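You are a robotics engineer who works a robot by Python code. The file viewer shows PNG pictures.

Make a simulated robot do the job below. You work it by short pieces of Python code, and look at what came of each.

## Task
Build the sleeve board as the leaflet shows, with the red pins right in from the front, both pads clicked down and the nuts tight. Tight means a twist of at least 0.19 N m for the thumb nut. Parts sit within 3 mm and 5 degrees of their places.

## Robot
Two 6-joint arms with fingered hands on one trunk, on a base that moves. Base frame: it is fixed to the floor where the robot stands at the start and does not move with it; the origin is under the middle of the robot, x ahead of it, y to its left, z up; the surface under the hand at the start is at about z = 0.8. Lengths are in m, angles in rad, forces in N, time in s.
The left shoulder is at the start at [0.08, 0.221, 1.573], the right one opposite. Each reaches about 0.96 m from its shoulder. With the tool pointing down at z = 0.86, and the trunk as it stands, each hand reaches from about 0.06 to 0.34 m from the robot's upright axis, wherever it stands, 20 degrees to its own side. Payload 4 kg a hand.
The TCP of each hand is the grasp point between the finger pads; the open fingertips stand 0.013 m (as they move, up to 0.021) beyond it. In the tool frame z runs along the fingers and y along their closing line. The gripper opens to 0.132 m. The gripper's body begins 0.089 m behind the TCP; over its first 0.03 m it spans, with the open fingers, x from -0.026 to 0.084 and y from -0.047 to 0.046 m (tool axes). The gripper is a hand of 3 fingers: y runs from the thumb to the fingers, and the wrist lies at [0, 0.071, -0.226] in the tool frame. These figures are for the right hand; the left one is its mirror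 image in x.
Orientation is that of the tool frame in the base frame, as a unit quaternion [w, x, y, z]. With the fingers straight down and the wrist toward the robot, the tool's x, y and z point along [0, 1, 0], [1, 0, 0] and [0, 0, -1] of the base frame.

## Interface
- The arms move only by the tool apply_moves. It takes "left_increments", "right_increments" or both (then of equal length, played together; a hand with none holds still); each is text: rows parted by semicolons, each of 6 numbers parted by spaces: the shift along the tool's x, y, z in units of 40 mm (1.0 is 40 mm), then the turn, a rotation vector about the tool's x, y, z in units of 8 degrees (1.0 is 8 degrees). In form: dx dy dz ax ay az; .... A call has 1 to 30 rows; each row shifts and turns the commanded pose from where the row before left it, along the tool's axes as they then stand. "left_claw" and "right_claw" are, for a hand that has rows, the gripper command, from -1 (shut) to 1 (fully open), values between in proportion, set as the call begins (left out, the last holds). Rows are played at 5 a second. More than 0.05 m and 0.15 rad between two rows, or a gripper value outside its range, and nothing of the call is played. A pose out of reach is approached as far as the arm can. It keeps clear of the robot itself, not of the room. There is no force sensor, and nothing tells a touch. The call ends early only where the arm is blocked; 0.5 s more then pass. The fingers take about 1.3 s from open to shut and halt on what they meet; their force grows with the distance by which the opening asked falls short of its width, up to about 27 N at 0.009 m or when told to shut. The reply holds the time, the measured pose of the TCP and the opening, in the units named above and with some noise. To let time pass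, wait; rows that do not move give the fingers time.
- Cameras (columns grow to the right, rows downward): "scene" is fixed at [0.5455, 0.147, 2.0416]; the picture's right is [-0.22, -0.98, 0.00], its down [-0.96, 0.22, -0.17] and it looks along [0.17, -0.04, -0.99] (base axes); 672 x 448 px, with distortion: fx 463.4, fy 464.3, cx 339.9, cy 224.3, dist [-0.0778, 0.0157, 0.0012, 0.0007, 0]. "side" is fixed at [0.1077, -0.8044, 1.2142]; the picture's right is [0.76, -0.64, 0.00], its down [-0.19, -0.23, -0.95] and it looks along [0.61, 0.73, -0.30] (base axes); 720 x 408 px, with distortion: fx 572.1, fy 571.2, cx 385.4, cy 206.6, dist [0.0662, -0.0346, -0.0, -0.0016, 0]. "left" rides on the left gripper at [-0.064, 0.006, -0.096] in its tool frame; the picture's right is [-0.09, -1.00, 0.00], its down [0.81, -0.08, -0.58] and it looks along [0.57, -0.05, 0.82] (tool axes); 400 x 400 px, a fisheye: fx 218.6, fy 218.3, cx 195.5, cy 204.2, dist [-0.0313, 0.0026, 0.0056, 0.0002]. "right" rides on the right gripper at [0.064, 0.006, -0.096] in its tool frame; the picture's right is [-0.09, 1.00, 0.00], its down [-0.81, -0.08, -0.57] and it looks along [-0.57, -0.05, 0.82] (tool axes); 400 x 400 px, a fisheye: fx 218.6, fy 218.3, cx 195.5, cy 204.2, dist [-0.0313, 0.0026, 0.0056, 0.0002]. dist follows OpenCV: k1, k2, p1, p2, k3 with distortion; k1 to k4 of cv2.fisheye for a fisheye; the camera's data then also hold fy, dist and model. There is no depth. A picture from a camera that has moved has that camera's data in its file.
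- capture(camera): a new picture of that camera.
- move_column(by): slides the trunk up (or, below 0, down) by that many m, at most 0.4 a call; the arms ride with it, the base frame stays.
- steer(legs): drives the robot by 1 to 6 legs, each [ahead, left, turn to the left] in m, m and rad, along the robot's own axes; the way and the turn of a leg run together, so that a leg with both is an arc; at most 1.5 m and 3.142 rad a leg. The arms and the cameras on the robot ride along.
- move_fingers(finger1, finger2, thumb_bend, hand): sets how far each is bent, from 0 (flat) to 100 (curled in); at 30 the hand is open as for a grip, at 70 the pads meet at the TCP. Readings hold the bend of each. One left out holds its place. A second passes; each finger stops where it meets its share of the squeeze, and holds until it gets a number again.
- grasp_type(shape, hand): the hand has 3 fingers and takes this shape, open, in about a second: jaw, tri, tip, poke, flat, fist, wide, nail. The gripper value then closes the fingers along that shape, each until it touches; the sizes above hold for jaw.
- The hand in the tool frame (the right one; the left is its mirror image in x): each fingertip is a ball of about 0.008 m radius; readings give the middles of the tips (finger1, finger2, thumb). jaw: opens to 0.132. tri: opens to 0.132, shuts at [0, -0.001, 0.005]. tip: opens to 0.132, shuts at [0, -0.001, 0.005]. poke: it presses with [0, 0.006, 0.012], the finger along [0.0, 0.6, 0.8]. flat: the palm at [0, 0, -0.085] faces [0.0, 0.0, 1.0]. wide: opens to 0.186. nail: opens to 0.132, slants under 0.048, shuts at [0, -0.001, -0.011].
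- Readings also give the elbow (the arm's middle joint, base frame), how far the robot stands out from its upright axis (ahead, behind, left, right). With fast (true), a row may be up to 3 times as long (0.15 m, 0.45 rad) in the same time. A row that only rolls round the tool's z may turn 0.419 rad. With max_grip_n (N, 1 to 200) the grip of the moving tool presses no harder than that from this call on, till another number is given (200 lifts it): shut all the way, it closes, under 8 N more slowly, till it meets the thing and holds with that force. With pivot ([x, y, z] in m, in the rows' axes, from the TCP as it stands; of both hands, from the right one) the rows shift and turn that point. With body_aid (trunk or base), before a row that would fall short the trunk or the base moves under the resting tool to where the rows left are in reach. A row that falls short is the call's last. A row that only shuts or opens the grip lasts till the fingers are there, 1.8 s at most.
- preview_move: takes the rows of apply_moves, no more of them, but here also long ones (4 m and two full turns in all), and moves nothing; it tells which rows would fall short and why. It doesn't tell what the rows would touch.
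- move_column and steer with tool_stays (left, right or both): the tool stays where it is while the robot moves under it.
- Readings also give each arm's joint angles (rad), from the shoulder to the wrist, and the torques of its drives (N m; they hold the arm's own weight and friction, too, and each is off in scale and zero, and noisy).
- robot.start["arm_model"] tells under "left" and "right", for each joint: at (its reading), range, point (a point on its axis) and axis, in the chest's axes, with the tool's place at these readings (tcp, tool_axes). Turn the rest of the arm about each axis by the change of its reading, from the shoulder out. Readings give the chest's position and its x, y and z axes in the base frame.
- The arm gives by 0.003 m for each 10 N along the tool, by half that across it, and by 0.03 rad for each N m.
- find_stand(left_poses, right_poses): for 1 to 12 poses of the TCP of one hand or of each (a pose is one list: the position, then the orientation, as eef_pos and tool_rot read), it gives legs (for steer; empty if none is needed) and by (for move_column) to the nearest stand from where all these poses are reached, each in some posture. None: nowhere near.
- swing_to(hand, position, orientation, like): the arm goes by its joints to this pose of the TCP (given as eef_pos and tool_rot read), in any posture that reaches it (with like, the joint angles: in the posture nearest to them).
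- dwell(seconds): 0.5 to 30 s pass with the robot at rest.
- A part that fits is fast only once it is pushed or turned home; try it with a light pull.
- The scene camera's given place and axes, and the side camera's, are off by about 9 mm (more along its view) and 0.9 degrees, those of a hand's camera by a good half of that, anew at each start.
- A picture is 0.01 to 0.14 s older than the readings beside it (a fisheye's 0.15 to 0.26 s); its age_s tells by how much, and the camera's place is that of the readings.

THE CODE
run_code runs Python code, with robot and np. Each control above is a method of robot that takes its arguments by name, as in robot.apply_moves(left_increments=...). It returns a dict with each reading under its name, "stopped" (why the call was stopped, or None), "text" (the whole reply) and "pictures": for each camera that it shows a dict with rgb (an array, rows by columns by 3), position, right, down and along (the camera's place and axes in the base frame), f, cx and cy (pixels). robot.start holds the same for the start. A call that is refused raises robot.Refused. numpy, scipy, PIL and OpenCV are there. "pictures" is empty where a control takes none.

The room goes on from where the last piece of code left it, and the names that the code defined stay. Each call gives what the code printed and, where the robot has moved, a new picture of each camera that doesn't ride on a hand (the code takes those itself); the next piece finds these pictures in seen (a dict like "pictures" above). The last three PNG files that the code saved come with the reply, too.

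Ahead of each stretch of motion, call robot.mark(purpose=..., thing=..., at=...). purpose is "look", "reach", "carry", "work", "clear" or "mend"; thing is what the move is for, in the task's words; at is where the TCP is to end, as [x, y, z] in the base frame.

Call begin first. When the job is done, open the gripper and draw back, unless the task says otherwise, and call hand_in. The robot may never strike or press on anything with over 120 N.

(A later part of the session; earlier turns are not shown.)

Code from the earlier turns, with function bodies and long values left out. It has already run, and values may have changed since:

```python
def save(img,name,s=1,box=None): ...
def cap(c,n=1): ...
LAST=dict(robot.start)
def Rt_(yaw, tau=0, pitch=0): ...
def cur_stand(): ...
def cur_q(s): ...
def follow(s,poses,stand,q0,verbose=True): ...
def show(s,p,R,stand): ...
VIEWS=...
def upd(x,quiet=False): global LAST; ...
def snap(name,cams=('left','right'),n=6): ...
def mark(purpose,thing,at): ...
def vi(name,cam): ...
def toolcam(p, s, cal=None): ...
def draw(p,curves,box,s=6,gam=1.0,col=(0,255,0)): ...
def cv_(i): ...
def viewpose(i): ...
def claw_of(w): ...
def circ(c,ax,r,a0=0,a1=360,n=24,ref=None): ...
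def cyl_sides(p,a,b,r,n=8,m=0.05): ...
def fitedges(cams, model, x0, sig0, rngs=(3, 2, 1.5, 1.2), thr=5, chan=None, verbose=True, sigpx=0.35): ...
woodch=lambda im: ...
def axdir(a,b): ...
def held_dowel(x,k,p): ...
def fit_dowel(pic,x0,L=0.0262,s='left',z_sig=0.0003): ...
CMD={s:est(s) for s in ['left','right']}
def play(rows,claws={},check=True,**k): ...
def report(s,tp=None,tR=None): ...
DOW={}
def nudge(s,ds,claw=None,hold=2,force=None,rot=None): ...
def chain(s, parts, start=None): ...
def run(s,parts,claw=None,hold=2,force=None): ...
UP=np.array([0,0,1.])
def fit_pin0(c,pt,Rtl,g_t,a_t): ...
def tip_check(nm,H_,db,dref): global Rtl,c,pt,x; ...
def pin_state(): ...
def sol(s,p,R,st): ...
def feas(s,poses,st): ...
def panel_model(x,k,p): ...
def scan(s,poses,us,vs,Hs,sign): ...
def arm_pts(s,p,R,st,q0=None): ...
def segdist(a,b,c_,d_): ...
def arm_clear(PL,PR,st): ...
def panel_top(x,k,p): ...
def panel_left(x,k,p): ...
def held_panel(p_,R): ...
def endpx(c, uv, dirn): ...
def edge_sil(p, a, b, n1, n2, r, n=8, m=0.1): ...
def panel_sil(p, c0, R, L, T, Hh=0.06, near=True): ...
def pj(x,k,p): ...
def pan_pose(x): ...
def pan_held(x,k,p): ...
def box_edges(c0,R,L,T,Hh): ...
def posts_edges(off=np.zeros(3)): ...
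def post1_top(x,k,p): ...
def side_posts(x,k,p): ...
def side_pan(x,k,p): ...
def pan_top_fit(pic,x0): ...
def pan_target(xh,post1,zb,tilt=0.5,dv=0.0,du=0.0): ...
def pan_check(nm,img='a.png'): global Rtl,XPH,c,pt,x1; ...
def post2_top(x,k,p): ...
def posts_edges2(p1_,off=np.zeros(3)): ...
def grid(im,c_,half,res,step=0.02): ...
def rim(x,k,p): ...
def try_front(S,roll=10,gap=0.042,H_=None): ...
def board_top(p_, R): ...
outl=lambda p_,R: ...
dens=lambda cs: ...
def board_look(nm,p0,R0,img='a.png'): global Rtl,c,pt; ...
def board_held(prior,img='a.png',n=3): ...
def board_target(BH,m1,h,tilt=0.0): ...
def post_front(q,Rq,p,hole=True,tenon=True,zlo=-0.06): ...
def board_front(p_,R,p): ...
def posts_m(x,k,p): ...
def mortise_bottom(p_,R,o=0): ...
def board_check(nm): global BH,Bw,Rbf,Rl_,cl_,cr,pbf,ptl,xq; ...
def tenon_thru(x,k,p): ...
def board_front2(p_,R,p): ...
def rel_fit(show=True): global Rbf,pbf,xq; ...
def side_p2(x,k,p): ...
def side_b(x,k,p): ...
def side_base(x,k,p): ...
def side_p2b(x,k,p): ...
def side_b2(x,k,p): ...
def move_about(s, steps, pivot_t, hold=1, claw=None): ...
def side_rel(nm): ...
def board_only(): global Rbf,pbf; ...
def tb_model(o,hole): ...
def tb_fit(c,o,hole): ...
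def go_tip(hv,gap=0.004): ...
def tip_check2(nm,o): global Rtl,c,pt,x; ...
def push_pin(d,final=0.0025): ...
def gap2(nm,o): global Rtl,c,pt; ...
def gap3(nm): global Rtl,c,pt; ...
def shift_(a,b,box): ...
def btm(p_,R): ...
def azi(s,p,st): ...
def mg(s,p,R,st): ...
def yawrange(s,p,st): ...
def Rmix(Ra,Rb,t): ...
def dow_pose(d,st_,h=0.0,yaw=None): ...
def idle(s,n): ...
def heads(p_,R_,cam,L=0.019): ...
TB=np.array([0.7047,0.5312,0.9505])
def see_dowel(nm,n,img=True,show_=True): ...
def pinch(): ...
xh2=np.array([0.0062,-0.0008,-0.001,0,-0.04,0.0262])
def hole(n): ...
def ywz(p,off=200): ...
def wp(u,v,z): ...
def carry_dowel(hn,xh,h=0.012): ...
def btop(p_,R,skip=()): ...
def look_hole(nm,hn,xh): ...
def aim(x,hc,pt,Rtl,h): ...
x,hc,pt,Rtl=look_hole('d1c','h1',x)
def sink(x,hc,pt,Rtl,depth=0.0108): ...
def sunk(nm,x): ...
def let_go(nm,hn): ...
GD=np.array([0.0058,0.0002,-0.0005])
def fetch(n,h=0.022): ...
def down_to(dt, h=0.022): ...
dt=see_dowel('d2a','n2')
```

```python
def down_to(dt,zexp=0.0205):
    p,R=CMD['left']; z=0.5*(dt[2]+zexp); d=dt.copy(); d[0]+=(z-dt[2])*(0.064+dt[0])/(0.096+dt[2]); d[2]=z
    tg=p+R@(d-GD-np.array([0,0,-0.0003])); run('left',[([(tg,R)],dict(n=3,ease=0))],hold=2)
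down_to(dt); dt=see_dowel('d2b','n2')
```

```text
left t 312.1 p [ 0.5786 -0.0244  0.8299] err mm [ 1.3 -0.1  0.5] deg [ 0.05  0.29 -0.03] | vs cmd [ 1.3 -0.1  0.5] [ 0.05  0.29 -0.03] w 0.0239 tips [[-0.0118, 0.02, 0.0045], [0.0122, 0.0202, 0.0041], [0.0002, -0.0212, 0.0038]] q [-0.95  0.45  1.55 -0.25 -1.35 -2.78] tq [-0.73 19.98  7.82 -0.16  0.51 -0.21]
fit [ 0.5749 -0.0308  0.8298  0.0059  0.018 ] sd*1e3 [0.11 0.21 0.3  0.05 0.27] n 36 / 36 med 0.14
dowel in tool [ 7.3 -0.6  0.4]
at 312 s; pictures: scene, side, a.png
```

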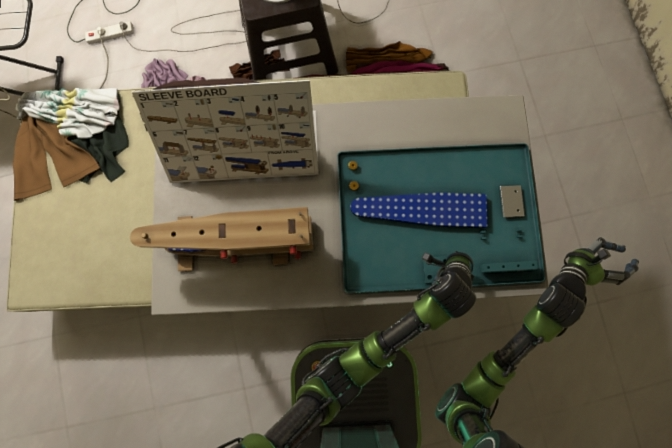

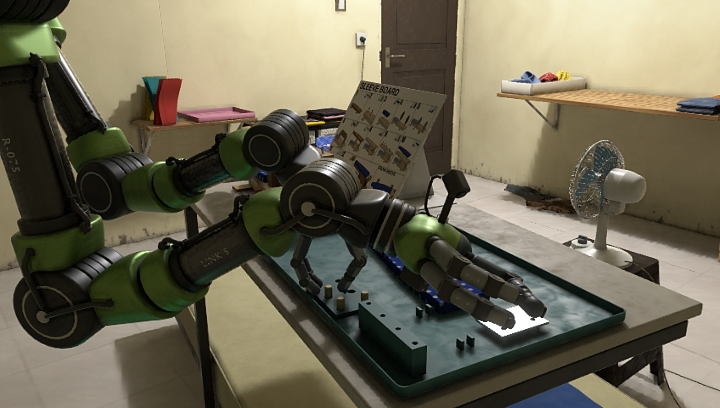

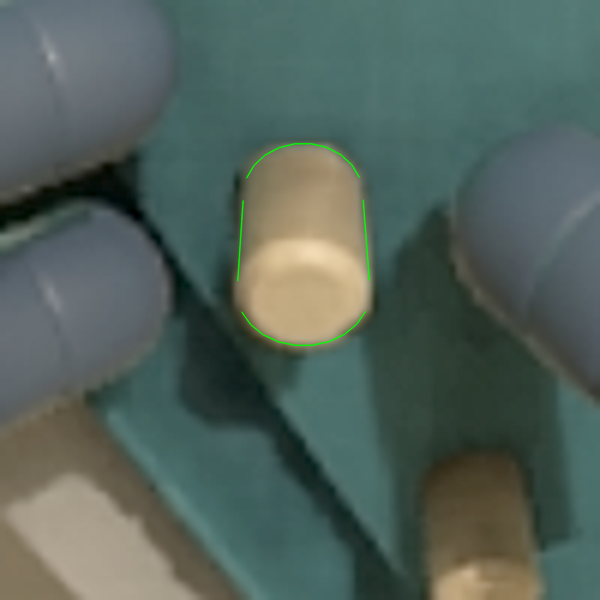

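```python
p,R=CMD['left']; nudge('left',[R@np.array([0.0012,-0.0006,0.0010])],hold=1)
def pinch():
    x=upd(robot.move_fingers(finger2=70,thumb_bend=70,hand='left')); t=np.array(LAST['left_fingertips']); print('tips',t.tolist(),'dist %.1f'%(np.linalg.norm(t[1]-t[2])*1000),LAST['left_bend'])
    pic=cap('left',6); xg,im=fit_dowel(pic,xh2); save(im,'a.png'); return xg
xg=pinch()
```

```text
left t 312.7 p [ 0.5778 -0.0262  0.8287]  | vs cmd [ 0.6 -0.5  0.4] [ 0.02  0.33 -0.07] w 0.0239 tips [[-0.0118, 0.02, 0.0045], [0.0122, 0.0202, 0.0041], [0.0002, -0.0212, 0.0038]] q [-0.96  0.45  1.55 -0.25 -1.35 -2.78] tq [-0.3  19.54  7.95 -0.17  0.51 -0.13]
tips [[-0.0118, 0.02, 0.0045], [0.0121, 0.0121, 0.0068], [0.0003, -0.0089, 0.0047]] dist 24.2 [63.0, 67.0, 70.0]
fit [ 0.0067  0.0006 -0.001  -0.0107 -0.0683  0.0262] sd*1e3 [ 0.22  0.13  0.29 18.54  9.35  0.2 ] n 26 / 44 med 0.14
at 314 s; pictures: scene, side, a.png
```

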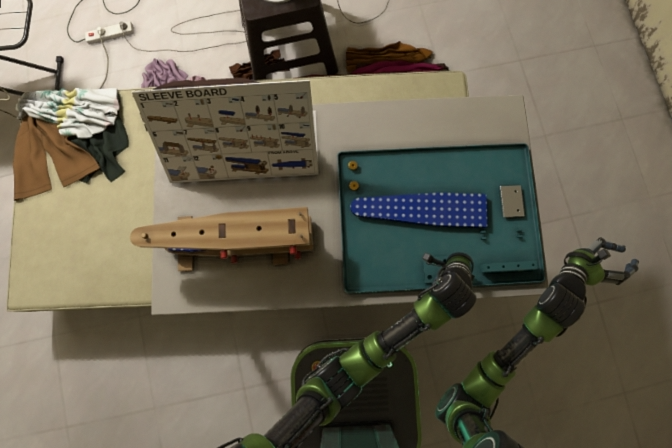

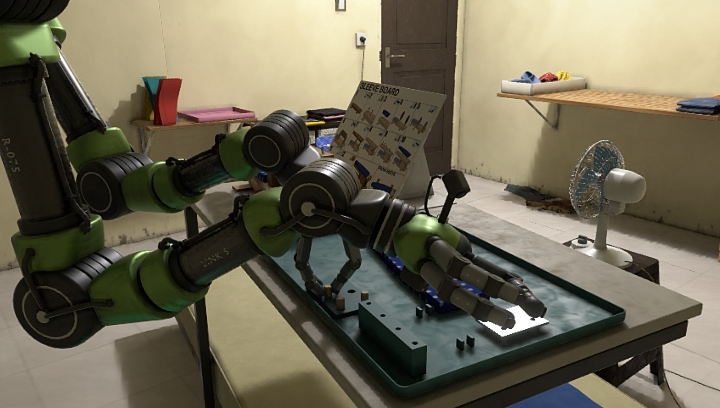

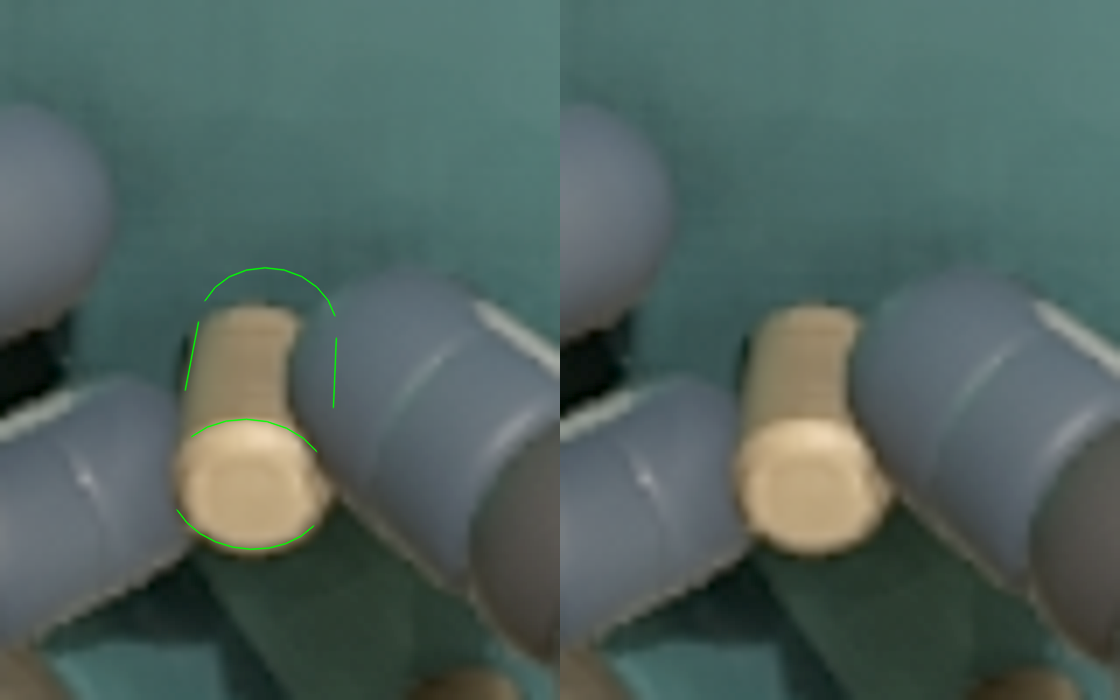

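```python
xh=np.array([0.0069,0.0003,-0.0011,-0.02,-0.06,0.0262])
carry_dowel('h2',xh,h=0.009)
x,hc,pt,Rtl=look_hole('d2c','h2',xh)
```

```text
24 (array([ 0.3911,  0.5526,  1.9059, -0.2098, -1.8455, -2.889 ]), np.float64(0.07959076319000147), np.float64(0.08276304783883534))
left t 319.8 p [0.6989 0.6584 0.9849] err mm [-0.2  2.1 -0.3] deg [ 0.1   0.16 -0.13] | vs cmd [-0.2  2.1 -0.3] [ 0.1   0.16 -0.13] w 0.0153 tips [[-0.0118, 0.02, 0.0045], [0.0121, 0.0121, 0.0068], [-0.0002, -0.0074, 0.0038]] q [ 0.4   0.55  1.92 -0.21 -1.86 -2.9 ] tq [-0.48 19.14  6.26 -0.13  0.37 -0.15]
fit [ 0.0072  0.002  -0.0011 -0.0449 -0.1335  0.0262] sd*1e3 [ 0.25  0.24  0.29 10.41 13.9   0.2 ] n 24 / 44 med 0.09
fit [0.0002 0.0005 0.0066] sd*1e3 [0.11 0.11 0.09] n 18 / 24 med 0.13
hole [0.7038 0.6517 0.9505] 0.006565677318582159 vs model [0.2 0.5 0. ] dowel low - hole [-0.31  1.87  9.96] axis [ 0.034  0.07  -0.997]
at 320 s; pictures: scene, side, a.png, b.png
```

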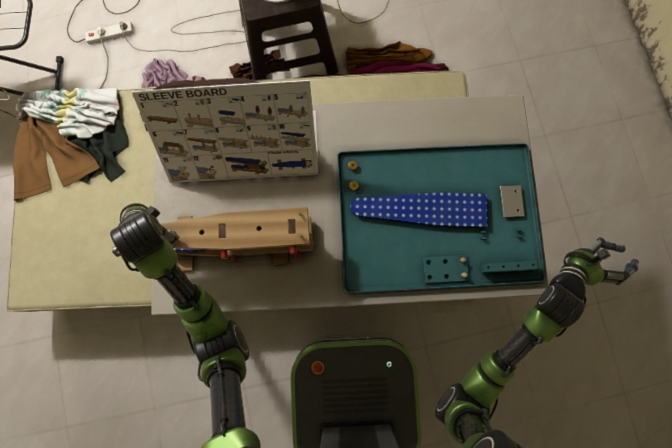

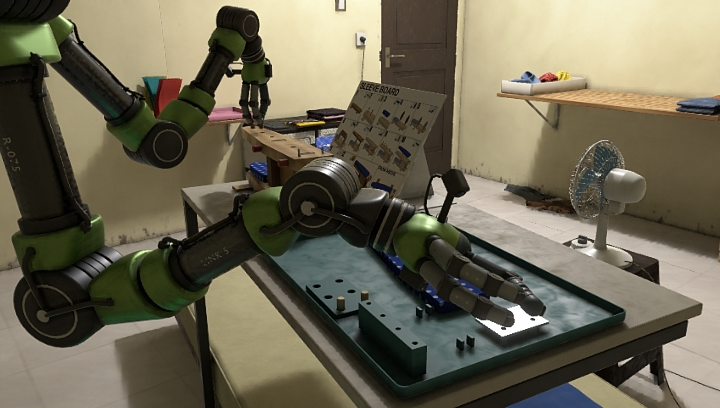

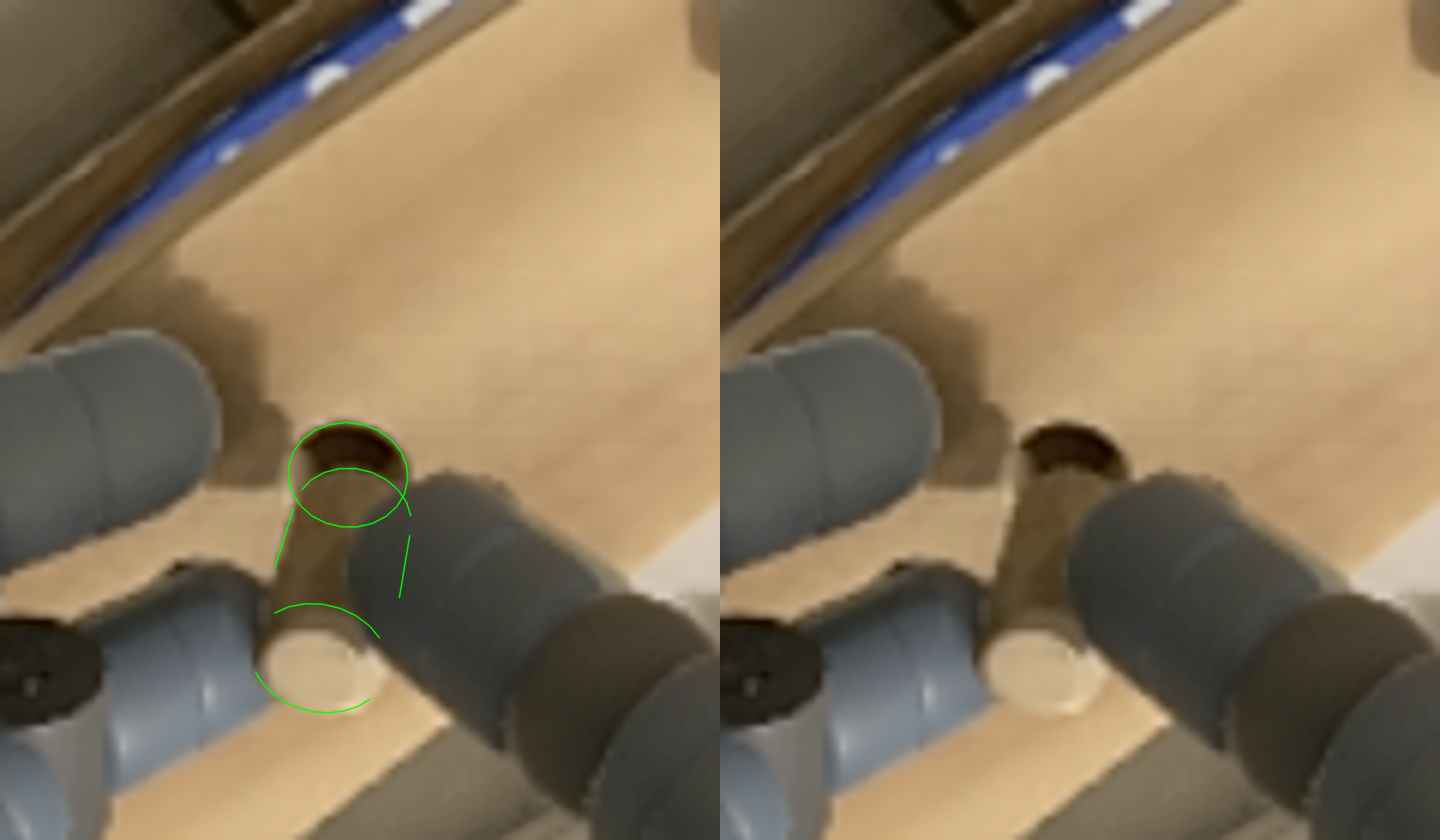

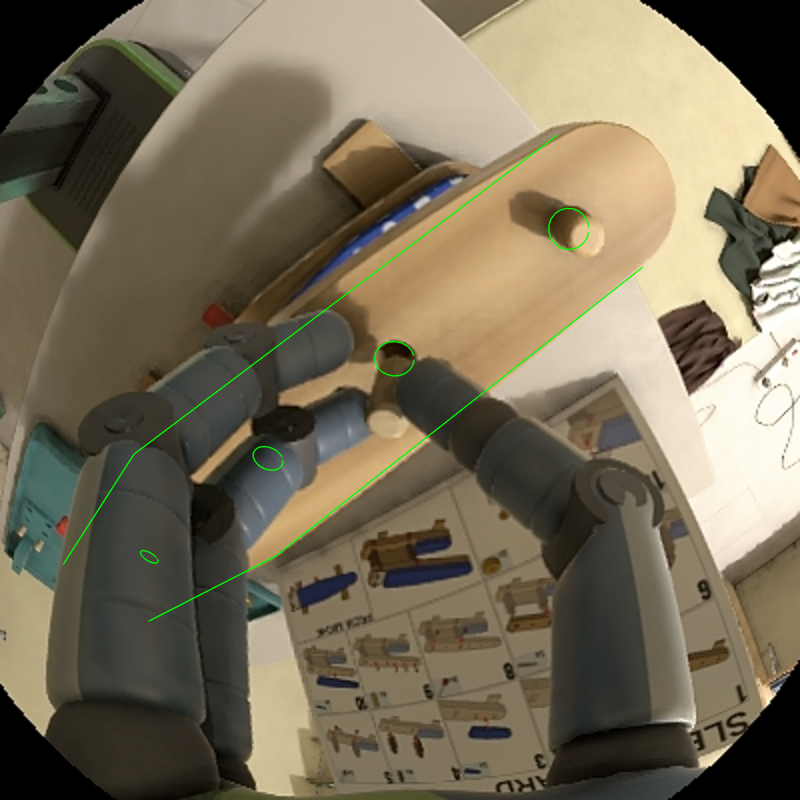

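```python
def finish_dowel(tag,hn,x,hc,pt,Rtl):
    tg,Rg=aim(x,hc,pt,Rtl,0.0035); show('left',tg,Rg,cur_stand())
    run('left',[([(tg,Rg)],dict(n=2,ease=0))],hold=2)
    x,hc,pt,Rtl=look_hole(tag+'1',hn,x); import shutil; shutil.copy('a.png','b.png')
    ax=Rtl@axdir(x[3],x[4]); low=pt+Rtl@(x[:3]+axdir(x[3],x[4])*0.0265)
    if np.hypot(*(low-hc)[:2])>0.002 or np.hypot(*ax[:2])>0.05: print('NOT centred'); return x,hc,pt,Rtl
    sink(x,hc,pt,Rtl,0.0105); sunk(tag+'2',x); return x,hc,pt,Rtl
x,hc,pt,Rtl=finish_dowel('d2d','h2',x,hc,pt,Rtl)
```

```text
left [0.7002 0.6562 0.9785] [ 0.41  0.57  1.85 -0.15 -1.88 -2.87] m 0.13 B m -0.13 elb [0.43 0.54 0.98]
left t 320.7 p [0.699  0.6572 0.979 ] err mm [-1.1  0.9  0.4] deg [0.24 0.11 0.02] | vs cmd [-1.1  0.9  0.4] [0.24 0.11 0.02] w 0.0153 tips [[-0.0118, 0.02, 0.0045], [0.0121, 0.0121, 0.0068], [-0.0002, -0.0074, 0.0038]] q [ 0.42  0.57  1.87 -0.15 -1.89 -2.87] tq [-0.59 20.94  5.57  0.09  0.35 -0.18]
fit [ 0.0075  0.0024 -0.001  -0.0702 -0.1618  0.0262] sd*1e3 [ 0.25  0.22  0.29 11.04 13.77  0.2 ] n 27 / 44 med 0.23
fit [-0.002   0.0007  0.0068] sd*1e3 [0.19 0.12 0.13] n 14 / 24 med 0.09
hole [0.7015 0.6519 0.9505] 0.006760284841047594 vs model [-2.   0.7  0. ] dowel low - hole [ 0.37 -0.76  2.95] axis [ 0.004  0.039 -0.999]
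left t 322.7 p [0.6988 0.6561 0.9672]  | vs cmd [-1.  -0.9  2.2] [0.25 0.14 0.01] w 0.0191 tips [[-0.0118, 0.02, 0.0045], [0.012, 0.0075, 0.0054], [-0.0001, -0.0116, 0.0049]] q [ 0.42  0.55  1.87 -0.15 -1.86 -2.87] tq [-1.11 19.32  4.87  0.13  0.58 -0.01]
top moved in hand [ 2.03 -2.95] top z above board 18.382379810196635
at 323 s; pictures: scene, side, b.png, a.png
```

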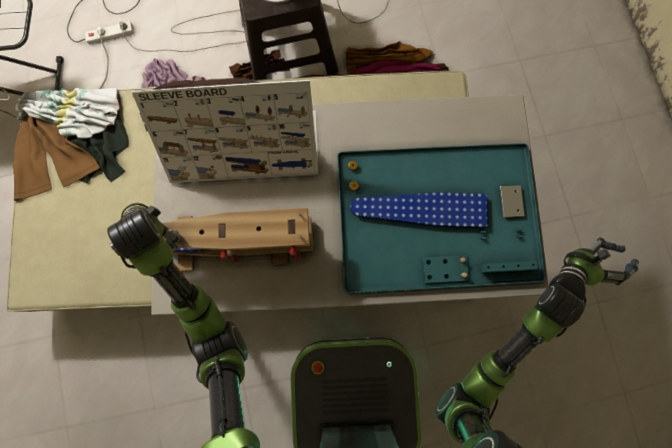

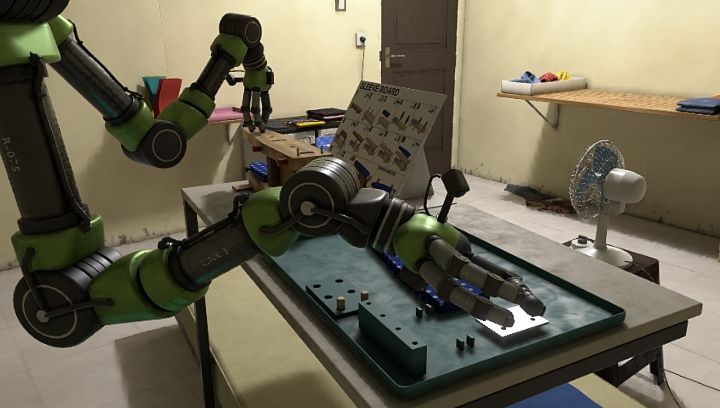

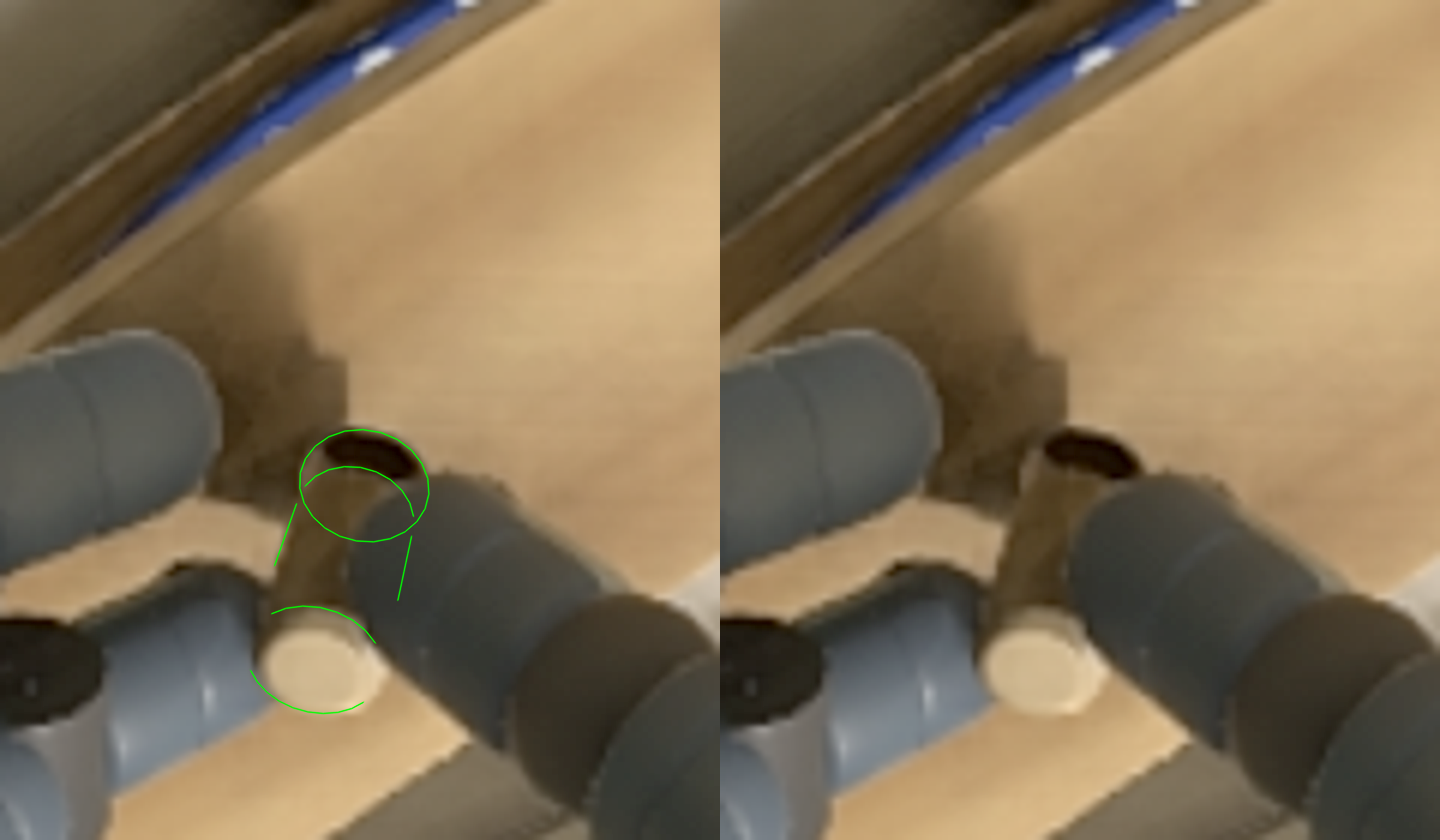

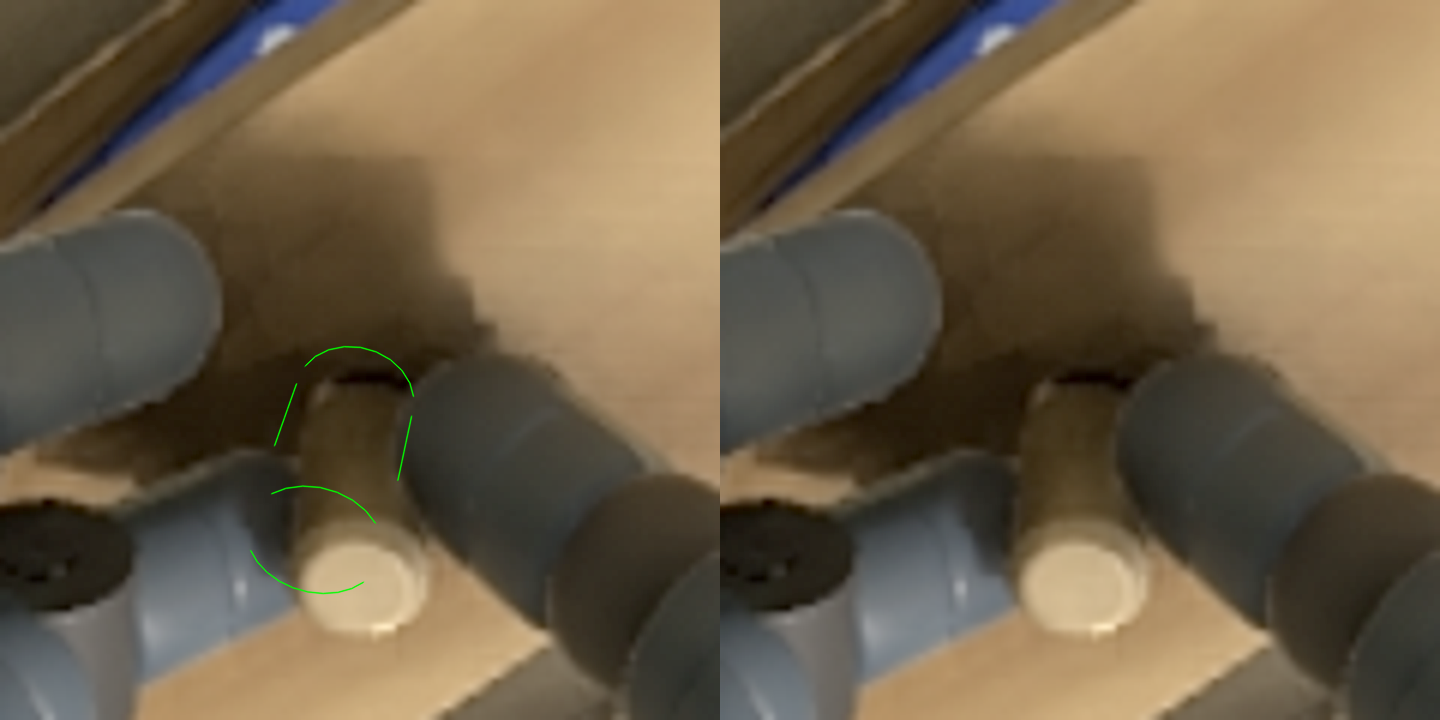

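```python
i=vi('d2d2','left'); c=cv_(i); pt,Rtl=viewpose(i); H_=hc.copy()
def m(y,k,p):
    b=H_+[y[0],y[1],0]; top=b+[y[3],y[4],y[2]]; ax=(b-top)/np.linalg.norm(b-top); d=p['position']-top
    return cyl_sides(p,top+ax*0.002,b-ax*0.001,0.006,8)+[circ(top+ax*0.0015,ax,0.006,110,250,10,ref=d),circ(top+ax*0.0015,ax,0.006,-50,50,8,ref=d),circ(b,ax,0.006,-50,50,10,ref=d)]
for h0 in(0.018,0.022):
    y=fitedges([c],m,[0,0,h0,0,0],[0.002,0.002,0.004,0.003,0.003],chan=woodch,thr=1.5,rngs=(5,4,3,2,1.5))
save(np.hstack([draw(c,m(y,0,c),(160,160,240,240),9,0.5),draw(c,[],(160,160,240,240),9,0.5)]),'a.png')
print(pt,Rtl[:,2],Rtl.T@(H_+[y[0]+y[3],y[1]+y[4],y[2]]-pt))
for t in LAST['left_fingertips']: print((pt+Rtl@np.array(t))[2]-0.008-TB[2])
```

```text
fit [ 0.0011 -0.      0.0116  0.0025 -0.0011] sd*1e3 [0.17 0.14 0.2  0.35 0.24] n 32 / 44 med 0.25
fit [ 0.0009  0.0001  0.0193  0.0048 -0.0027] sd*1e3 [0.14 0.14 0.28 0.3  0.25] n 36 / 44 med 0.38
[0.6984 0.6564 0.9673] [-0.0665 -0.1203 -0.9905] [ 0.0112 -0.0014 -0.0023]
0.006418260341492066
0.004902351058351573
0.002387329369653246
at 323 s; pictures: a.png
```

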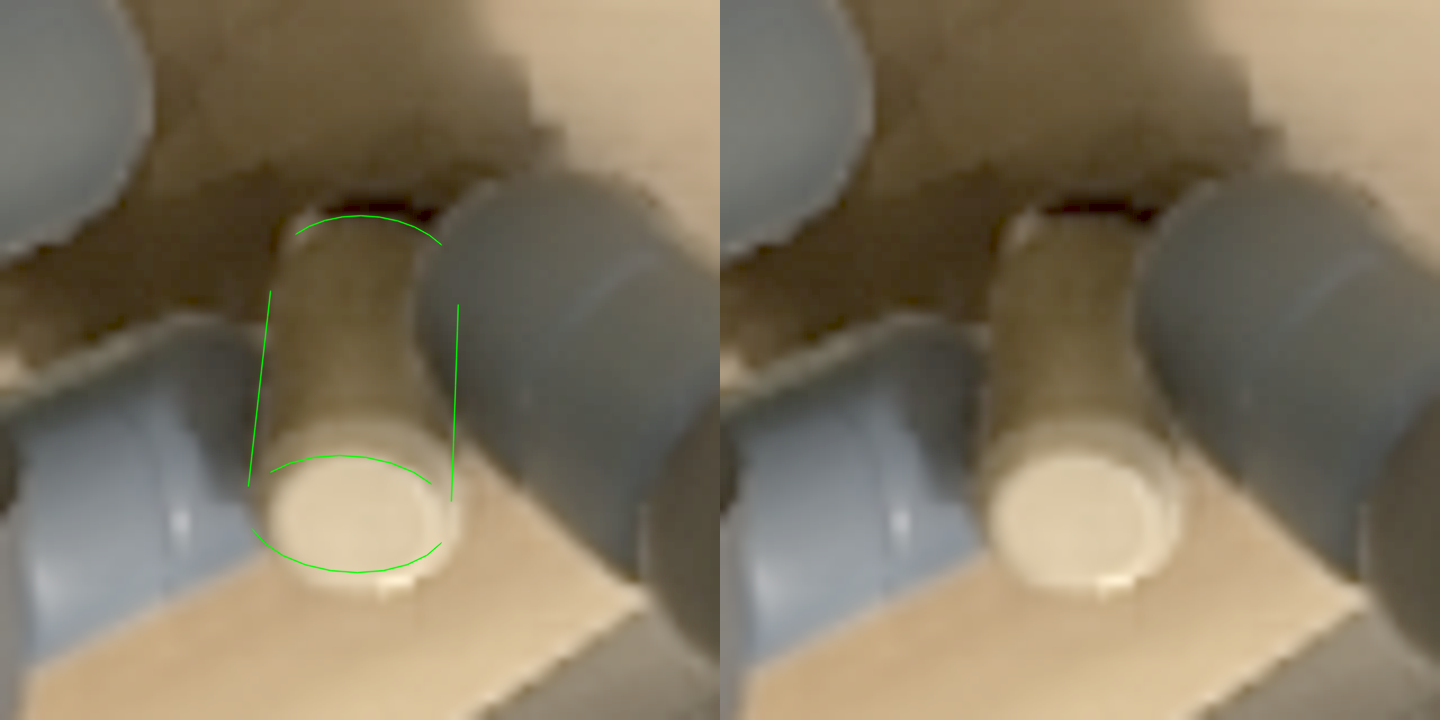

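```python
y=let_go('d2e','h2')
```

```text
left t 323.8 p [0.6991 0.6559 0.9673]  | vs cmd [-0.7 -1.1  2.2] [0.26 0.11 0.01] w 0.0285 tips [[-0.0115, 0.0239, 0.0052], [0.0118, 0.0198, 0.0051], [0.0002, -0.0238, 0.0046]] q [ 0.41  0.55  1.87 -0.15 -1.86 -2.87] tq [-0.22 19.96  6.26 -0.05  0.59 -0.14]
fit [-0.0011  0.0027  0.0154  0.0003 -0.0003] sd*1e3 [0.13 0.16 0.27 0.21 0.2 ] n 40 / 44 med 0.21
at 324 s; pictures: scene, side, a.png
```

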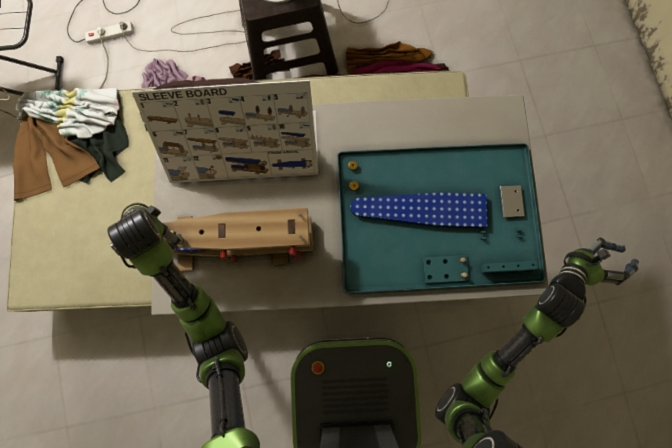

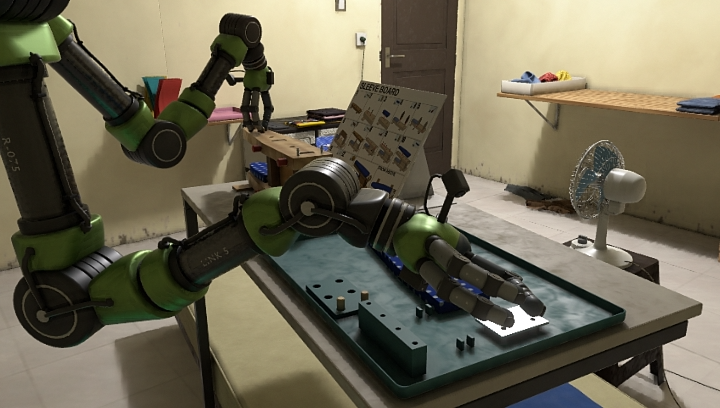

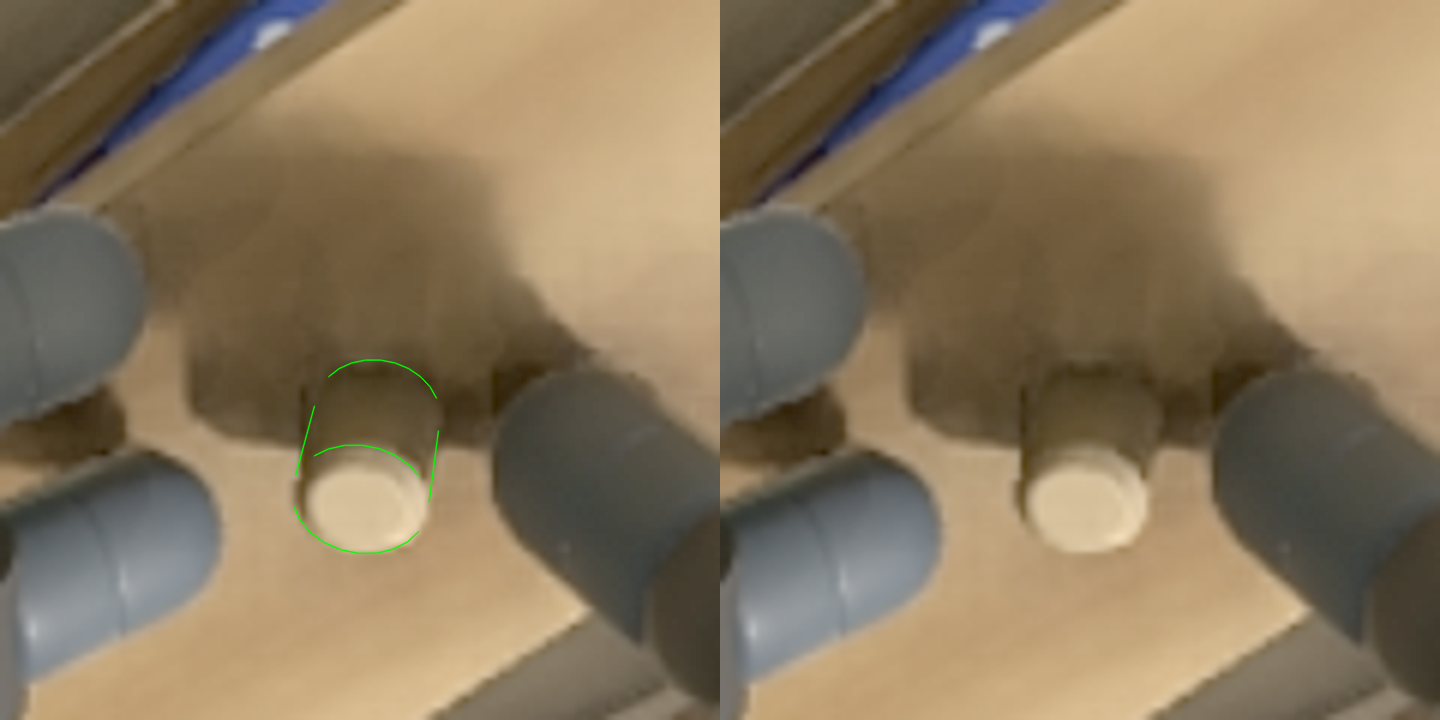

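```python
fetch('n3'); dt=see_dowel('d3a','n3')
```

```text
23 (array([-0.9915,  0.5679,  1.405 , -0.2473, -1.3215, -2.7786]), np.float64(0.08543484529158141), np.float64(0.0948926782151229))
left t 329.8 p [ 0.5788 -0.0729  0.8524] err mm [ 0.8 -1.2  2.1] deg [-0.01 -0.11  0.09] | vs cmd [ 0.8 -1.2  2.1] [-0.01 -0.11  0.09] w 0.0229 tips [[-0.0115, 0.0204, 0.0063], [0.0118, 0.0198, 0.0051], [0.0008, -0.021, 0.0048]] q [-1.    0.57  1.42 -0.26 -1.33 -2.78] tq [-0.47 20.82  8.14 -0.1   0.33 -0.35]
fit [ 0.5734 -0.0758  0.8298  0.006   0.0187] sd*1e3 [0.11 0.17 0.3  0.05 0.33] n 36 / 36 med 0.17
dowel in tool [ 5.8  2.4 23.1]
at 330 s; pictures: scene, side, a.png
```

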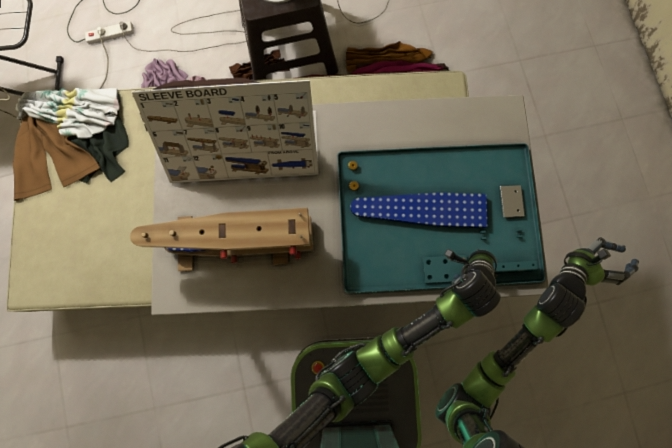

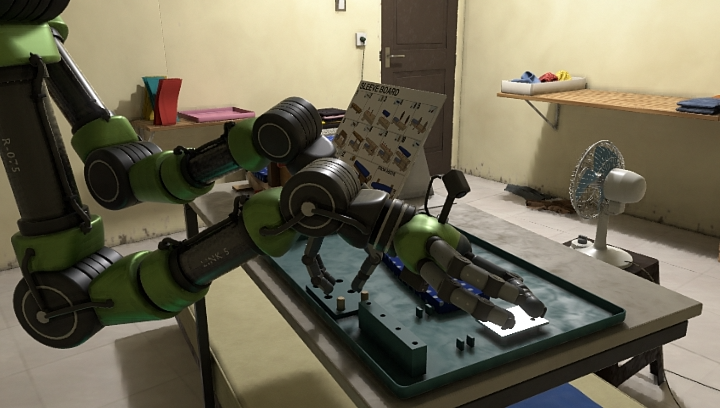

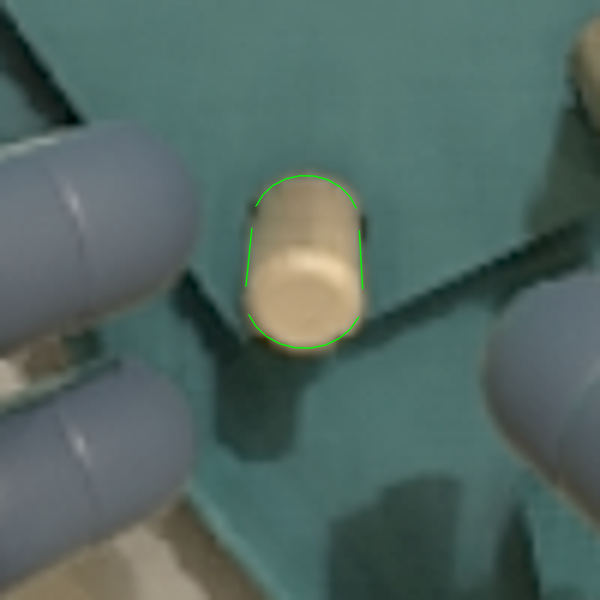

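```python
p,R=CMD['left']; run('left',[([(p+R@np.array([-0.0005,0.0015,0.0218]),R)],dict(n=3,ease=0))],hold=2)
dt=see_dowel('d3b','n3'); import shutil; shutil.copy('a.png','b.png')
def pinch(tb=69.6):
    x=upd(robot.move_fingers(finger2=70,thumb_bend=tb,hand='left')); t=np.array(LAST['left_fingertips']); print('tips',t.tolist(),'dist %.1f'%(np.linalg.norm(t[1]-t[2])*1000),LAST['left_bend'])
    pic=cap('left',6); xg,im=fit_dowel(pic,xh2); save(im,'a.png'); return xg
xn=dt[0]+(-0.001-dt[2])*0.72; print('x at z=-1',xn)
if abs(xn-0.006)<0.0011 and abs(dt[1])<0.0011: xg=pinch()
```

```text
left t 330.8 p [ 0.5774 -0.0711  0.8297] err mm [ 0.3 -0.7  1.3] deg [ 0.01 -0.13  0.08] | vs cmd [ 0.3 -0.7  1.3] [ 0.01 -0.13  0.08] w 0.0229 tips [[-0.0115, 0.0204, 0.0063], [0.0118, 0.0198, 0.0051], [0.0008, -0.021, 0.0048]] q [-1.    0.55  1.39 -0.26 -1.28 -2.76] tq [-0.23 21.37  7.97 -0.18  0.58 -0.24]
fit [ 0.5733 -0.0763  0.8298  0.0059  0.0188] sd*1e3 [0.12 0.2  0.3  0.05 0.27] n 36 / 36 med 0.15
dowel in tool [ 6.5 -0.2 -0.4]
x at z=-1 0.006059778550892906
tips [[-0.0115, 0.0204, 0.0063], [0.0118, 0.0103, 0.0052], [-0.0002, -0.0108, 0.0034]] dist 24.3 [62.0, 68.0, 68.0]
fit [ 0.0074 -0.0019 -0.0009  0.017   0.0105  0.0262] sd*1e3 [ 0.23  0.14  0.29 16.17  8.56  0.2 ] n 26 / 44 med 0.15
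at 332 s; pictures: scene, side, b.png, a.png
```

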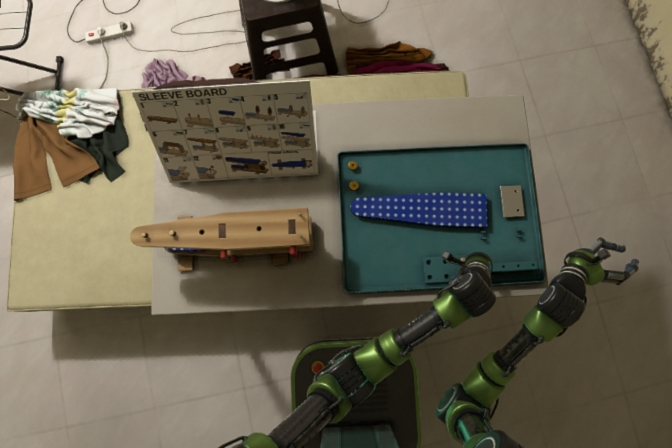

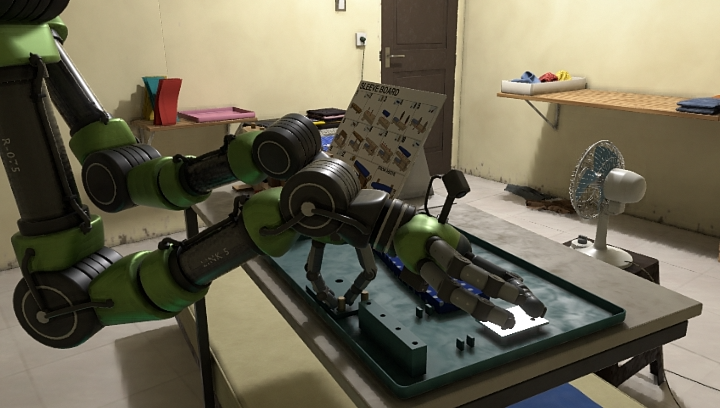

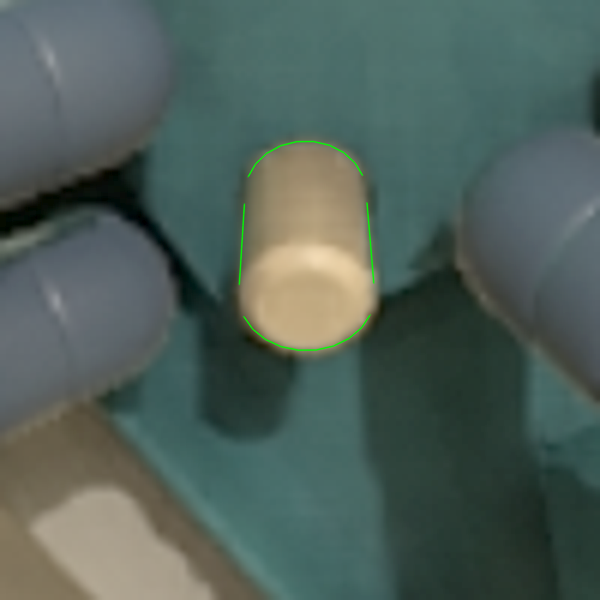

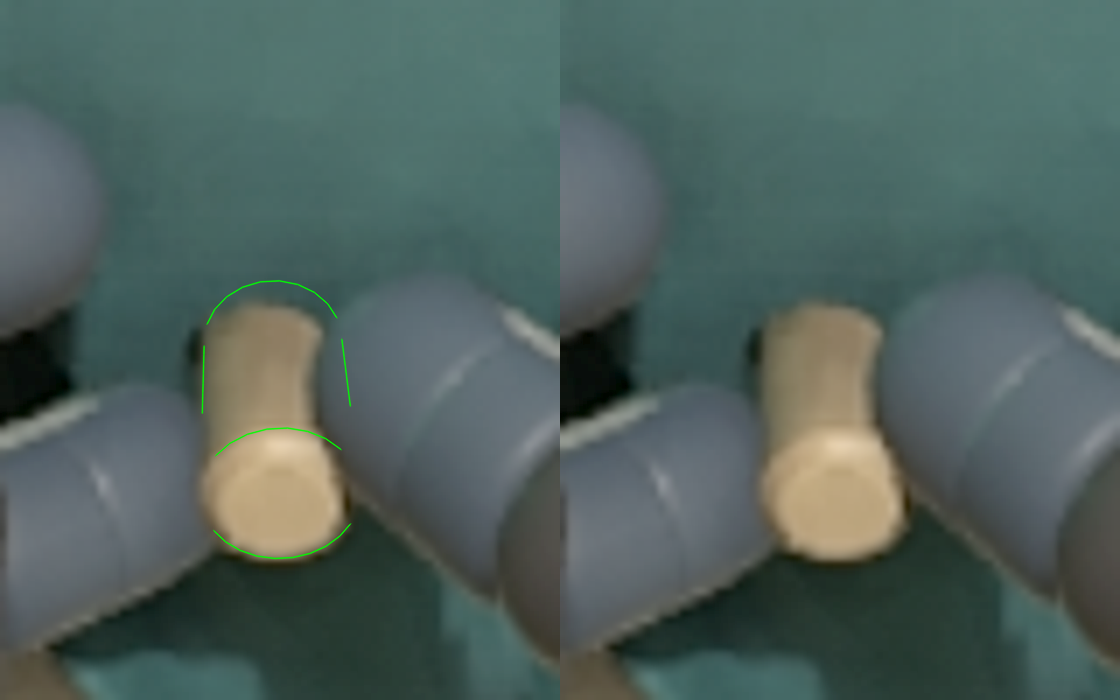

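```python
xh=np.array([0.0076,-0.0014,-0.0011,-0.03,-0.035,0.0262])
carry_dowel('h3',xh,h=0.009)
x,hc,pt,Rtl=look_hole('d3c','h3',xh)
```

```text
23 (array([ 0.2678,  0.4929,  2.0104, -0.2109, -1.8636, -2.8916]), np.float64(0.08114252435013869), np.float64(0.08538941982155797))
left t 338.1 p [0.6998 0.5872 0.986 ] err mm [1.2 0.7 0.8] deg [ 0.08  0.25 -0.2 ] | vs cmd [1.2 0.7 0.8] [ 0.08  0.25 -0.2 ] w 0.0177 tips [[-0.0115, 0.0204, 0.0063], [0.0118, 0.0107, 0.0075], [-0.0005, -0.01, 0.0029]] q [ 0.26  0.49  2.03 -0.21 -1.88 -2.9 ] tq [-1.05 18.36  5.87 -0.14  0.38 -0.16]
fit [ 0.0088 -0.0003 -0.001  -0.0865 -0.1344  0.0262] sd*1e3 [ 0.24  0.23  0.28 10.15 13.39  0.19] n 28 / 44 med 0.18
fit [ 0.0007 -0.0008  0.0067] sd*1e3 [0.11 0.1  0.08] n 20 / 24 med 0.14
hole [0.7049 0.5804 0.9505] 0.006744931440115972 vs model [ 0.7 -0.8  0. ] dowel low - hole [ 1.35  2.57 10.72] axis [ 0.043  0.104 -0.994]
at 338 s; pictures: scene, side, a.png, b.png
```

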